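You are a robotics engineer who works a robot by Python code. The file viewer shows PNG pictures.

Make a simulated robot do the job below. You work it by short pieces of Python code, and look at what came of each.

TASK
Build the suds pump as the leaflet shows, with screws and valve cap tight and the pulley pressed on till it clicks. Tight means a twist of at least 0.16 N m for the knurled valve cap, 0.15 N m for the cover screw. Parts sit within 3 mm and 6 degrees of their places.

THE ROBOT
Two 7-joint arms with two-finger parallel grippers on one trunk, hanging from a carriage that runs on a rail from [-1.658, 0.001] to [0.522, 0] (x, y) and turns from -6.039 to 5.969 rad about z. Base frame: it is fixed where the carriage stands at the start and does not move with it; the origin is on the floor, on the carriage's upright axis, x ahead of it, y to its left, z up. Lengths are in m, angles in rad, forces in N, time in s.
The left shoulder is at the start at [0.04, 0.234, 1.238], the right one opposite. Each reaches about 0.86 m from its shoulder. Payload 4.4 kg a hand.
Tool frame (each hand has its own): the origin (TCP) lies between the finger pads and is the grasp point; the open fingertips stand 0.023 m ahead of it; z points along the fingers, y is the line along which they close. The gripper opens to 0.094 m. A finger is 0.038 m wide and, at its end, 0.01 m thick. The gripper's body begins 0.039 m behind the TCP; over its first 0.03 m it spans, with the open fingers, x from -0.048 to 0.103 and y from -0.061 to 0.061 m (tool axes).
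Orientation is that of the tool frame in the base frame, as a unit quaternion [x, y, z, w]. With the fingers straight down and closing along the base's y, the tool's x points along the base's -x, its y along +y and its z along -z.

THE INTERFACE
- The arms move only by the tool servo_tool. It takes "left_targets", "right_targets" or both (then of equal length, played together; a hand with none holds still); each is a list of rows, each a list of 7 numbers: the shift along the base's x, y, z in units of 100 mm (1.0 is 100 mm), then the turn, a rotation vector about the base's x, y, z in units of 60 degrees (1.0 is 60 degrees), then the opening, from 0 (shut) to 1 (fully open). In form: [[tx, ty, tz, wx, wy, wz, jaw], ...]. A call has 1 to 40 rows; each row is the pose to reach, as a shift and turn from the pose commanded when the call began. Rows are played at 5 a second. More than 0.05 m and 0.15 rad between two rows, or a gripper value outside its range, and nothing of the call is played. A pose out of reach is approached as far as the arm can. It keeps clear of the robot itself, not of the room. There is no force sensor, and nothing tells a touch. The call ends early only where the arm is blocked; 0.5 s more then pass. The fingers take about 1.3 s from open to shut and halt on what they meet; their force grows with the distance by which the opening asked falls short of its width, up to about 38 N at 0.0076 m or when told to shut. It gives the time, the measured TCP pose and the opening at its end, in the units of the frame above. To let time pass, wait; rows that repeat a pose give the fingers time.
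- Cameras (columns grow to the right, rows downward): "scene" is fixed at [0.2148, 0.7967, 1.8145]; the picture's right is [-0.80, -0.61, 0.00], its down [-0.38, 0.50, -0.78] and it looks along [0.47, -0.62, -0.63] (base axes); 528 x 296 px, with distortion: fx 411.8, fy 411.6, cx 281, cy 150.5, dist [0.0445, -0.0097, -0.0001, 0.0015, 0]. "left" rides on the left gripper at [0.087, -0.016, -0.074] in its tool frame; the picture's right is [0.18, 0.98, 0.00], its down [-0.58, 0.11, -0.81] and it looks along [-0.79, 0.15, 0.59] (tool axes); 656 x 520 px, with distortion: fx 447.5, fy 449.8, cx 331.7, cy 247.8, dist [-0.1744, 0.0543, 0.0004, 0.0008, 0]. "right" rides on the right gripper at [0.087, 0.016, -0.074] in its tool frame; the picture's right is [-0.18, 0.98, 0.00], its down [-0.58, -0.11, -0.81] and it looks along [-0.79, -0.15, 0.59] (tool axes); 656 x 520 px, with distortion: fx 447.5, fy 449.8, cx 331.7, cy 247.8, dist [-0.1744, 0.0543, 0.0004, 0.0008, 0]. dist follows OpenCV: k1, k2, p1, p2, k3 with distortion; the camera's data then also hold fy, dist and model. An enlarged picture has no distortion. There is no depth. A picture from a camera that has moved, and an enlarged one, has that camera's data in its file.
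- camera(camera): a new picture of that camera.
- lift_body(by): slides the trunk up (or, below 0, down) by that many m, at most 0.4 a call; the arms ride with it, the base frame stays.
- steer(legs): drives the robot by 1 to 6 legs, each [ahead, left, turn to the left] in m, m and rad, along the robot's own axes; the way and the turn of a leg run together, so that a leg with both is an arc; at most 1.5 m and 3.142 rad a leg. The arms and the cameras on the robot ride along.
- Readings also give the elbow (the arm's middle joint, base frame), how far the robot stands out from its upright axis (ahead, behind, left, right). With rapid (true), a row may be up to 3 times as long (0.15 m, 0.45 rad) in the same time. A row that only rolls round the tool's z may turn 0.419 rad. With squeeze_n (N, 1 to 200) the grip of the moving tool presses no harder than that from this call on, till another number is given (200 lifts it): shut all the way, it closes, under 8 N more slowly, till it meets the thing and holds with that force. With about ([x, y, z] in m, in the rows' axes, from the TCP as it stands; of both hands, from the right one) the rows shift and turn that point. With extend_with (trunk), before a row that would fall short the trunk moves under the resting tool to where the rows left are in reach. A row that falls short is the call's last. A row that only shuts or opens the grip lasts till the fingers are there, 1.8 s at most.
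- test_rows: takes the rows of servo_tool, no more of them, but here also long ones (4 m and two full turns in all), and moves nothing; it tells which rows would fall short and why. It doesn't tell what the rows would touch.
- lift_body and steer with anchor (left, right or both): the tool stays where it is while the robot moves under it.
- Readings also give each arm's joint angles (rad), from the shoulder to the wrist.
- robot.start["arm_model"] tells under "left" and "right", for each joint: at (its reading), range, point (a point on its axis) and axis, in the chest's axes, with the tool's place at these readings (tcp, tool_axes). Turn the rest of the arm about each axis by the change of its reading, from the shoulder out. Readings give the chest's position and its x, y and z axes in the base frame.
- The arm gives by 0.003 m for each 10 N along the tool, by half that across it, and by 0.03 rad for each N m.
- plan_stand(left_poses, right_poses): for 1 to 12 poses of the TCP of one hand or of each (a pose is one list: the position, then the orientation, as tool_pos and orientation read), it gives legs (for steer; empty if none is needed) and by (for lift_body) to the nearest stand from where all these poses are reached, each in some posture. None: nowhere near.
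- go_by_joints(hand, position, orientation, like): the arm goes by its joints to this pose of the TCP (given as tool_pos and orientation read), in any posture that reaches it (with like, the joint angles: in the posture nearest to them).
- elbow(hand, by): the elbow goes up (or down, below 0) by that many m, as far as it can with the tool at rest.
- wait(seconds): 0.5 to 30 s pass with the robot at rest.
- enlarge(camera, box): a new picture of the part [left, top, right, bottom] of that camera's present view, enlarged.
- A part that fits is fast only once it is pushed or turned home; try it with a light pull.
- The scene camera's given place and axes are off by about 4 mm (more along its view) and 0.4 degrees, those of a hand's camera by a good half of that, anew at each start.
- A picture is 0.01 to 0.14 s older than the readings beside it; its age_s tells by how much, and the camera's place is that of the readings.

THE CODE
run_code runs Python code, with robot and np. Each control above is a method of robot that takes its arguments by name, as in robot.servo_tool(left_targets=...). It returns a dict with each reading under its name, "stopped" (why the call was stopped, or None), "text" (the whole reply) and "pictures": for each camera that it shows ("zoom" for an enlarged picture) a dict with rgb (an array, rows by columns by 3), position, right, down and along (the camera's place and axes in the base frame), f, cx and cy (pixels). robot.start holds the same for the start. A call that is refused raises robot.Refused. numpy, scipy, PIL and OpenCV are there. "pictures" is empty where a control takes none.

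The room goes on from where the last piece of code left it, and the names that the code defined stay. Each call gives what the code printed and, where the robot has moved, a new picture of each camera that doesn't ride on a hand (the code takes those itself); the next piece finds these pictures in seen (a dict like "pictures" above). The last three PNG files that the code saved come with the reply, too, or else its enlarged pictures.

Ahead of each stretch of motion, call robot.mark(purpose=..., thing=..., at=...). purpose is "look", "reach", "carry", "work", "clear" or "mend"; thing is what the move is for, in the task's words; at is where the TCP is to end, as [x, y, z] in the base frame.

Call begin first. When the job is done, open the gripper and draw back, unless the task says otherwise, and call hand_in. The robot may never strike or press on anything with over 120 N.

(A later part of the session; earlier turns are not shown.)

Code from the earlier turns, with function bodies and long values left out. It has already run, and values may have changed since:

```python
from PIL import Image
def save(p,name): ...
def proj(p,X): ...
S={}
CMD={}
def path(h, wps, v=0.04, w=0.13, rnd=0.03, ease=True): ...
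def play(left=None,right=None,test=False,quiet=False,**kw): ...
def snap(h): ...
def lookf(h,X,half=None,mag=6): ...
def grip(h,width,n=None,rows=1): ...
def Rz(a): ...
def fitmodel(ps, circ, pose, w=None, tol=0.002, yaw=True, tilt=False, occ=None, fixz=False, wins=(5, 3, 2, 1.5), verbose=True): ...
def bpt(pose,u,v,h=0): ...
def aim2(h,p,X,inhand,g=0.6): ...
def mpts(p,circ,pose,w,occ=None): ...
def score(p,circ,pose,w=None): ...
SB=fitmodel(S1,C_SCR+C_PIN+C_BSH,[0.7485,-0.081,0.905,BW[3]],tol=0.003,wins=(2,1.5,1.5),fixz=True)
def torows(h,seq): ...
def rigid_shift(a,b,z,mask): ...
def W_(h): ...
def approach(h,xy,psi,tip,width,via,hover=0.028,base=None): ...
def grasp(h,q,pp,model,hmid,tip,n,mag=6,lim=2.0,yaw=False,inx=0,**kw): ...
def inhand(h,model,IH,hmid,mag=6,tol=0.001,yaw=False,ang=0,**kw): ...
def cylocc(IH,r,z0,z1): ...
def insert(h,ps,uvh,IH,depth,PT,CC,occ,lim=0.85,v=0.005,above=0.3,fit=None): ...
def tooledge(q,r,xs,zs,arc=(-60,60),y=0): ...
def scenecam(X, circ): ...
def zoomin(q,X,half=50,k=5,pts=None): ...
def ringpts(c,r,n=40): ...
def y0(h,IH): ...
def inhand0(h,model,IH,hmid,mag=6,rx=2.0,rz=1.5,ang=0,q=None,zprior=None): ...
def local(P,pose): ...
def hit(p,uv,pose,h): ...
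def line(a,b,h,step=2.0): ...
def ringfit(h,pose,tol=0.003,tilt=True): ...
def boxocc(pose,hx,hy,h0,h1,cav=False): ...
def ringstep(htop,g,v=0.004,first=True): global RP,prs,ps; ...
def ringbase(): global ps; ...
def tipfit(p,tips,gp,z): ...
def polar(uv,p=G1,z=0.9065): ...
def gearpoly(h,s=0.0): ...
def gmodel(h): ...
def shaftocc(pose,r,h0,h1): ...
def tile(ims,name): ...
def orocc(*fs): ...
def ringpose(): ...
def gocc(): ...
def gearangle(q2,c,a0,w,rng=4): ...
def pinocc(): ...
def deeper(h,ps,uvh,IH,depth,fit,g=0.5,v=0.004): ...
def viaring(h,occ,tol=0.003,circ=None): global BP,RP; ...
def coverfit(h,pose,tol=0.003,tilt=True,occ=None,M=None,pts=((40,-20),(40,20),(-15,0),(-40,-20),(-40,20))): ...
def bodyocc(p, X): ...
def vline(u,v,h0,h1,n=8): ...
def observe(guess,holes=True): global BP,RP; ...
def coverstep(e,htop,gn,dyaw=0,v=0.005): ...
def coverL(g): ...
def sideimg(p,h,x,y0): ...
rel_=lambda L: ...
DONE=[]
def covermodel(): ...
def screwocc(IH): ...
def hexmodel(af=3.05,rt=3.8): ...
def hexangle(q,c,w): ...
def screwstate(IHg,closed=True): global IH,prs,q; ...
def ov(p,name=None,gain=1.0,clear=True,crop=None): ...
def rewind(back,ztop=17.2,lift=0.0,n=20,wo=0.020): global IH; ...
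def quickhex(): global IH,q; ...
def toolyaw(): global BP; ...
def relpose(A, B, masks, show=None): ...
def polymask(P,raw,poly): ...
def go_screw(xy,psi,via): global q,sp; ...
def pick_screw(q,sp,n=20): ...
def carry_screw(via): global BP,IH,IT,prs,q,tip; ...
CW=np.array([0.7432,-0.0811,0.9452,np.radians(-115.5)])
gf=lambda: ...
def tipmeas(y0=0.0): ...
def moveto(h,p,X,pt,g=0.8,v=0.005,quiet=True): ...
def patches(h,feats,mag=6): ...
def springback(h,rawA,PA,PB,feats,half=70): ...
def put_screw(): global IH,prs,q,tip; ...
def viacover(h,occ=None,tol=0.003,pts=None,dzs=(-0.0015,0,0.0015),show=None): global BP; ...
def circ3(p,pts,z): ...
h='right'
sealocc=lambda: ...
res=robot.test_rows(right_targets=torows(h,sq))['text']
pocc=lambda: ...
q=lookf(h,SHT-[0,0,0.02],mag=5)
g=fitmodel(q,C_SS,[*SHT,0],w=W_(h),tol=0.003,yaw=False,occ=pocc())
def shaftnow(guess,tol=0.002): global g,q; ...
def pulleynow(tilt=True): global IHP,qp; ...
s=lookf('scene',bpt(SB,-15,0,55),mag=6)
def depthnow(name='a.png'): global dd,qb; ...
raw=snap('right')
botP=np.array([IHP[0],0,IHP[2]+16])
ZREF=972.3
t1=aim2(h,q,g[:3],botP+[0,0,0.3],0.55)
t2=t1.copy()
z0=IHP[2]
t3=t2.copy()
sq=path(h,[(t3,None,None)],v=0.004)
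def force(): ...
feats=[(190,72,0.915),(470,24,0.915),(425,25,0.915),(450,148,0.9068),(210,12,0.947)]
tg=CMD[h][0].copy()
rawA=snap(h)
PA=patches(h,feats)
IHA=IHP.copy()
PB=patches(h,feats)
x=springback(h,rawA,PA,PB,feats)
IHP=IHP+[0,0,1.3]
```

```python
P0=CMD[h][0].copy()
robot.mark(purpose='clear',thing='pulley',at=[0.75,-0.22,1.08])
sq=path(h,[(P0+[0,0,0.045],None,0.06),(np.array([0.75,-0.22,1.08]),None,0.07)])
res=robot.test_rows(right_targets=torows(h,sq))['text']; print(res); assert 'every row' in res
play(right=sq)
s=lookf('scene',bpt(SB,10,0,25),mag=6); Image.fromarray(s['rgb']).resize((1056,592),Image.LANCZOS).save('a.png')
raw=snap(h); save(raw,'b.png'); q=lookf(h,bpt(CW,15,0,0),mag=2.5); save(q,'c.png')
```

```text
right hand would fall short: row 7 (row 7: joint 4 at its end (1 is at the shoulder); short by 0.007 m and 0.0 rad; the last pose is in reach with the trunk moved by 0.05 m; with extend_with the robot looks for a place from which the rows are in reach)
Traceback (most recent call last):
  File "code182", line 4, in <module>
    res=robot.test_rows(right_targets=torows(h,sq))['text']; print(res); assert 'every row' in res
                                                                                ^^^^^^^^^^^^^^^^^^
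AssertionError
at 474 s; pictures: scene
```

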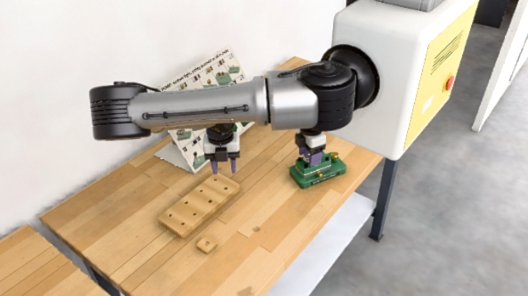

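```python
robot.mark(purpose='clear',thing='pulley',at=[0.78,-0.24,1.06])
sq=path(h,[(P0+[0,0,0.045],None,0.06),(np.array([0.78,-0.24,1.06]),None,0.07)])
res=robot.test_rows(right_targets=torows(h,sq))['text']; print(res); assert 'every row' in res
play(right=sq)
s=lookf('scene',bpt(SB,10,0,25),mag=6); Image.fromarray(s['rgb']).resize((1056,592),Image.LANCZOS).save('a.png')
raw=snap(h); save(raw,'b.png'); q=lookf(h,bpt(CW,15,0,0),mag=2.5); save(q,'c.png')
```

```text
every row is in reach
right t 476.3 at [ 0.779  -0.2386  1.0588] err mm [-1.03  1.43 -1.21] psi 64.46 tilt [-0.2   0.06] w 0.0696 q [0.707, 1.065, -1.356, 2.403, 0.895, -1.497, 0.19]
at 476 s; pictures: scene, a.png, b.png, c.png
```

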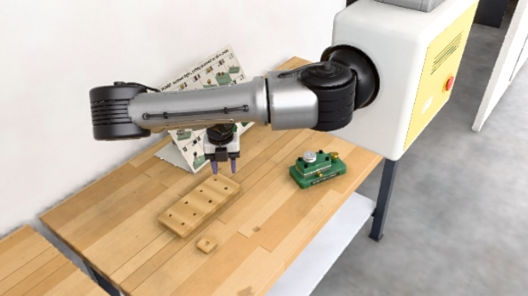

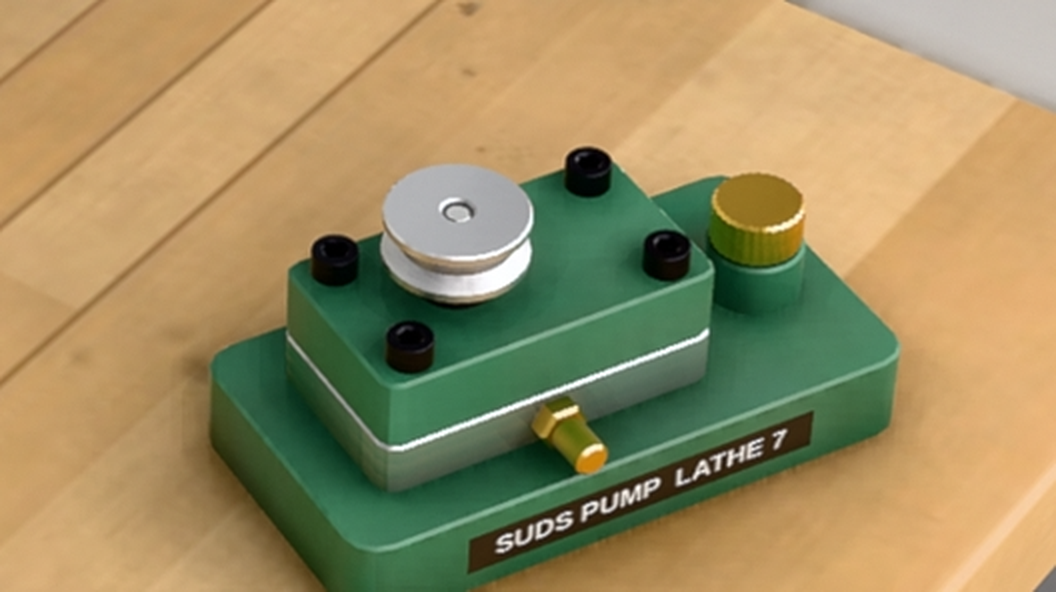

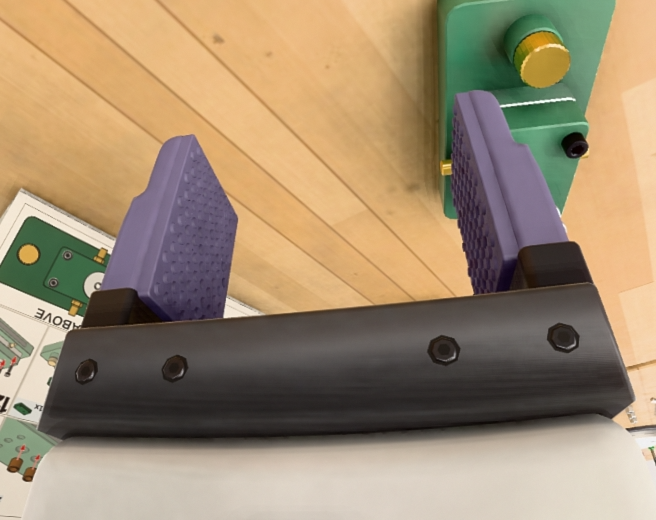

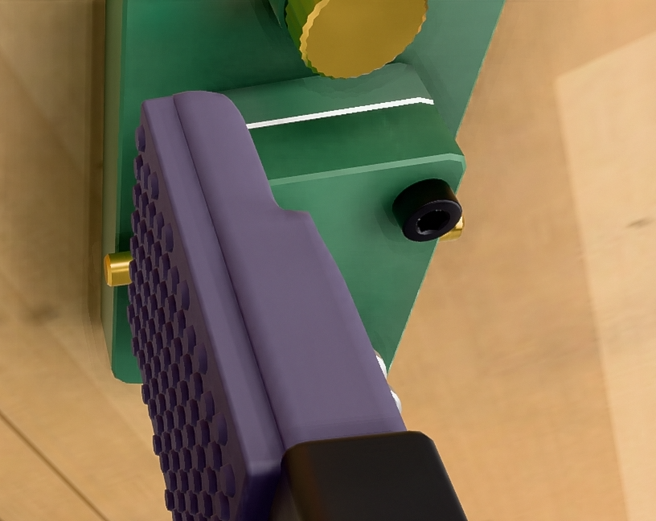

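```python
s=lookf('scene',bpt(SB,10,0,30),mag=6)
pose=np.array([*bpt(SB,0,0,38.5),SB[3]])
M=[m for a,b in DONE for m in [(a,b,7.6,6.46,(70,290)),(a,b,0,6.46,(-60,60))]]+[(-15.1,0,26.5-0.75,20,(70,290)),(-15.1,0,10.5+0.8,20,(-60,60))]
pose=fitmodel(s,M,pose,tol=0.002,fixz=True); s['_ov']=[]
for name,m in [('screw %s'%(ab,),[(*ab,7.6,6.46,(100,260))]) for ab in DONE]+[('pulley',[(-15.1,0,25.75,20,(100,260))])]:
    zs=np.arange(-3,3.01,0.1); sc=[score(s,m,pose+[0,0,z/1000,0]) for z in zs]; print(name,'height off by %.1f mm'%zs[int(np.argmax(sc))])
X,T,_=mpts(s,M,pose,None); s['_ov']=[proj(s,pose[:3]+X[::2]@Rz(pose[3]).T)]; Image.fromarray(ov(s)).resize((1056,592),Image.LANCZOS).save('a.png')
print(DONE,S['left_gripper_width'],S['right_gripper_width'])
tile([robot.start['pictures']['scene']['rgb'],snap('scene')['rgb']],'b.png')
```

```text
fit [751.05 -83.02 943.5 ] yaw -114.89 res 0.38 n 333
screw (40, -20) height off by -0.2 mm
screw (-40, 20) height off by -0.2 mm
screw (40, 20) height off by 0.0 mm
screw (-40, -20) height off by -0.3 mm
pulley height off by 0.7 mm
[(40, -20), (-40, 20), (40, 20), (-40, -20)] 0.0403 0.0696
at 476 s; pictures: a.png, b.png
```

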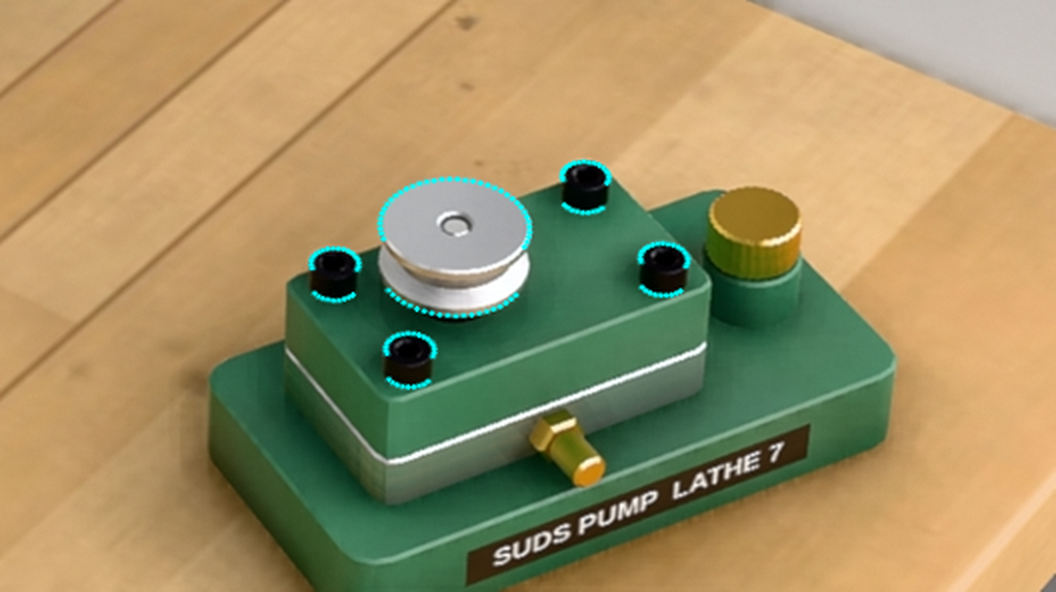

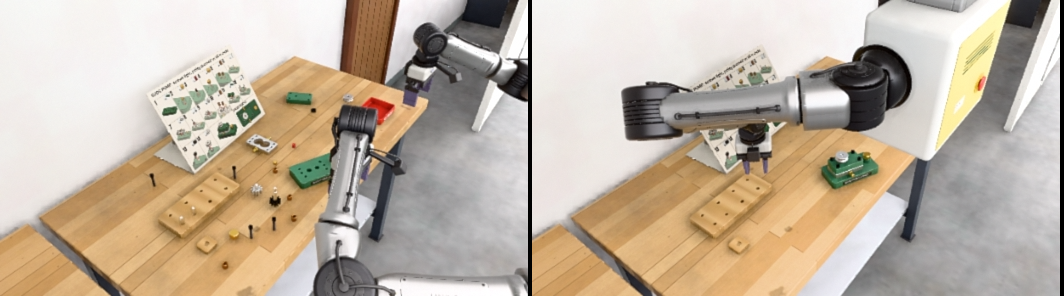

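Request:
hand_in()

```text
Handed in.
```

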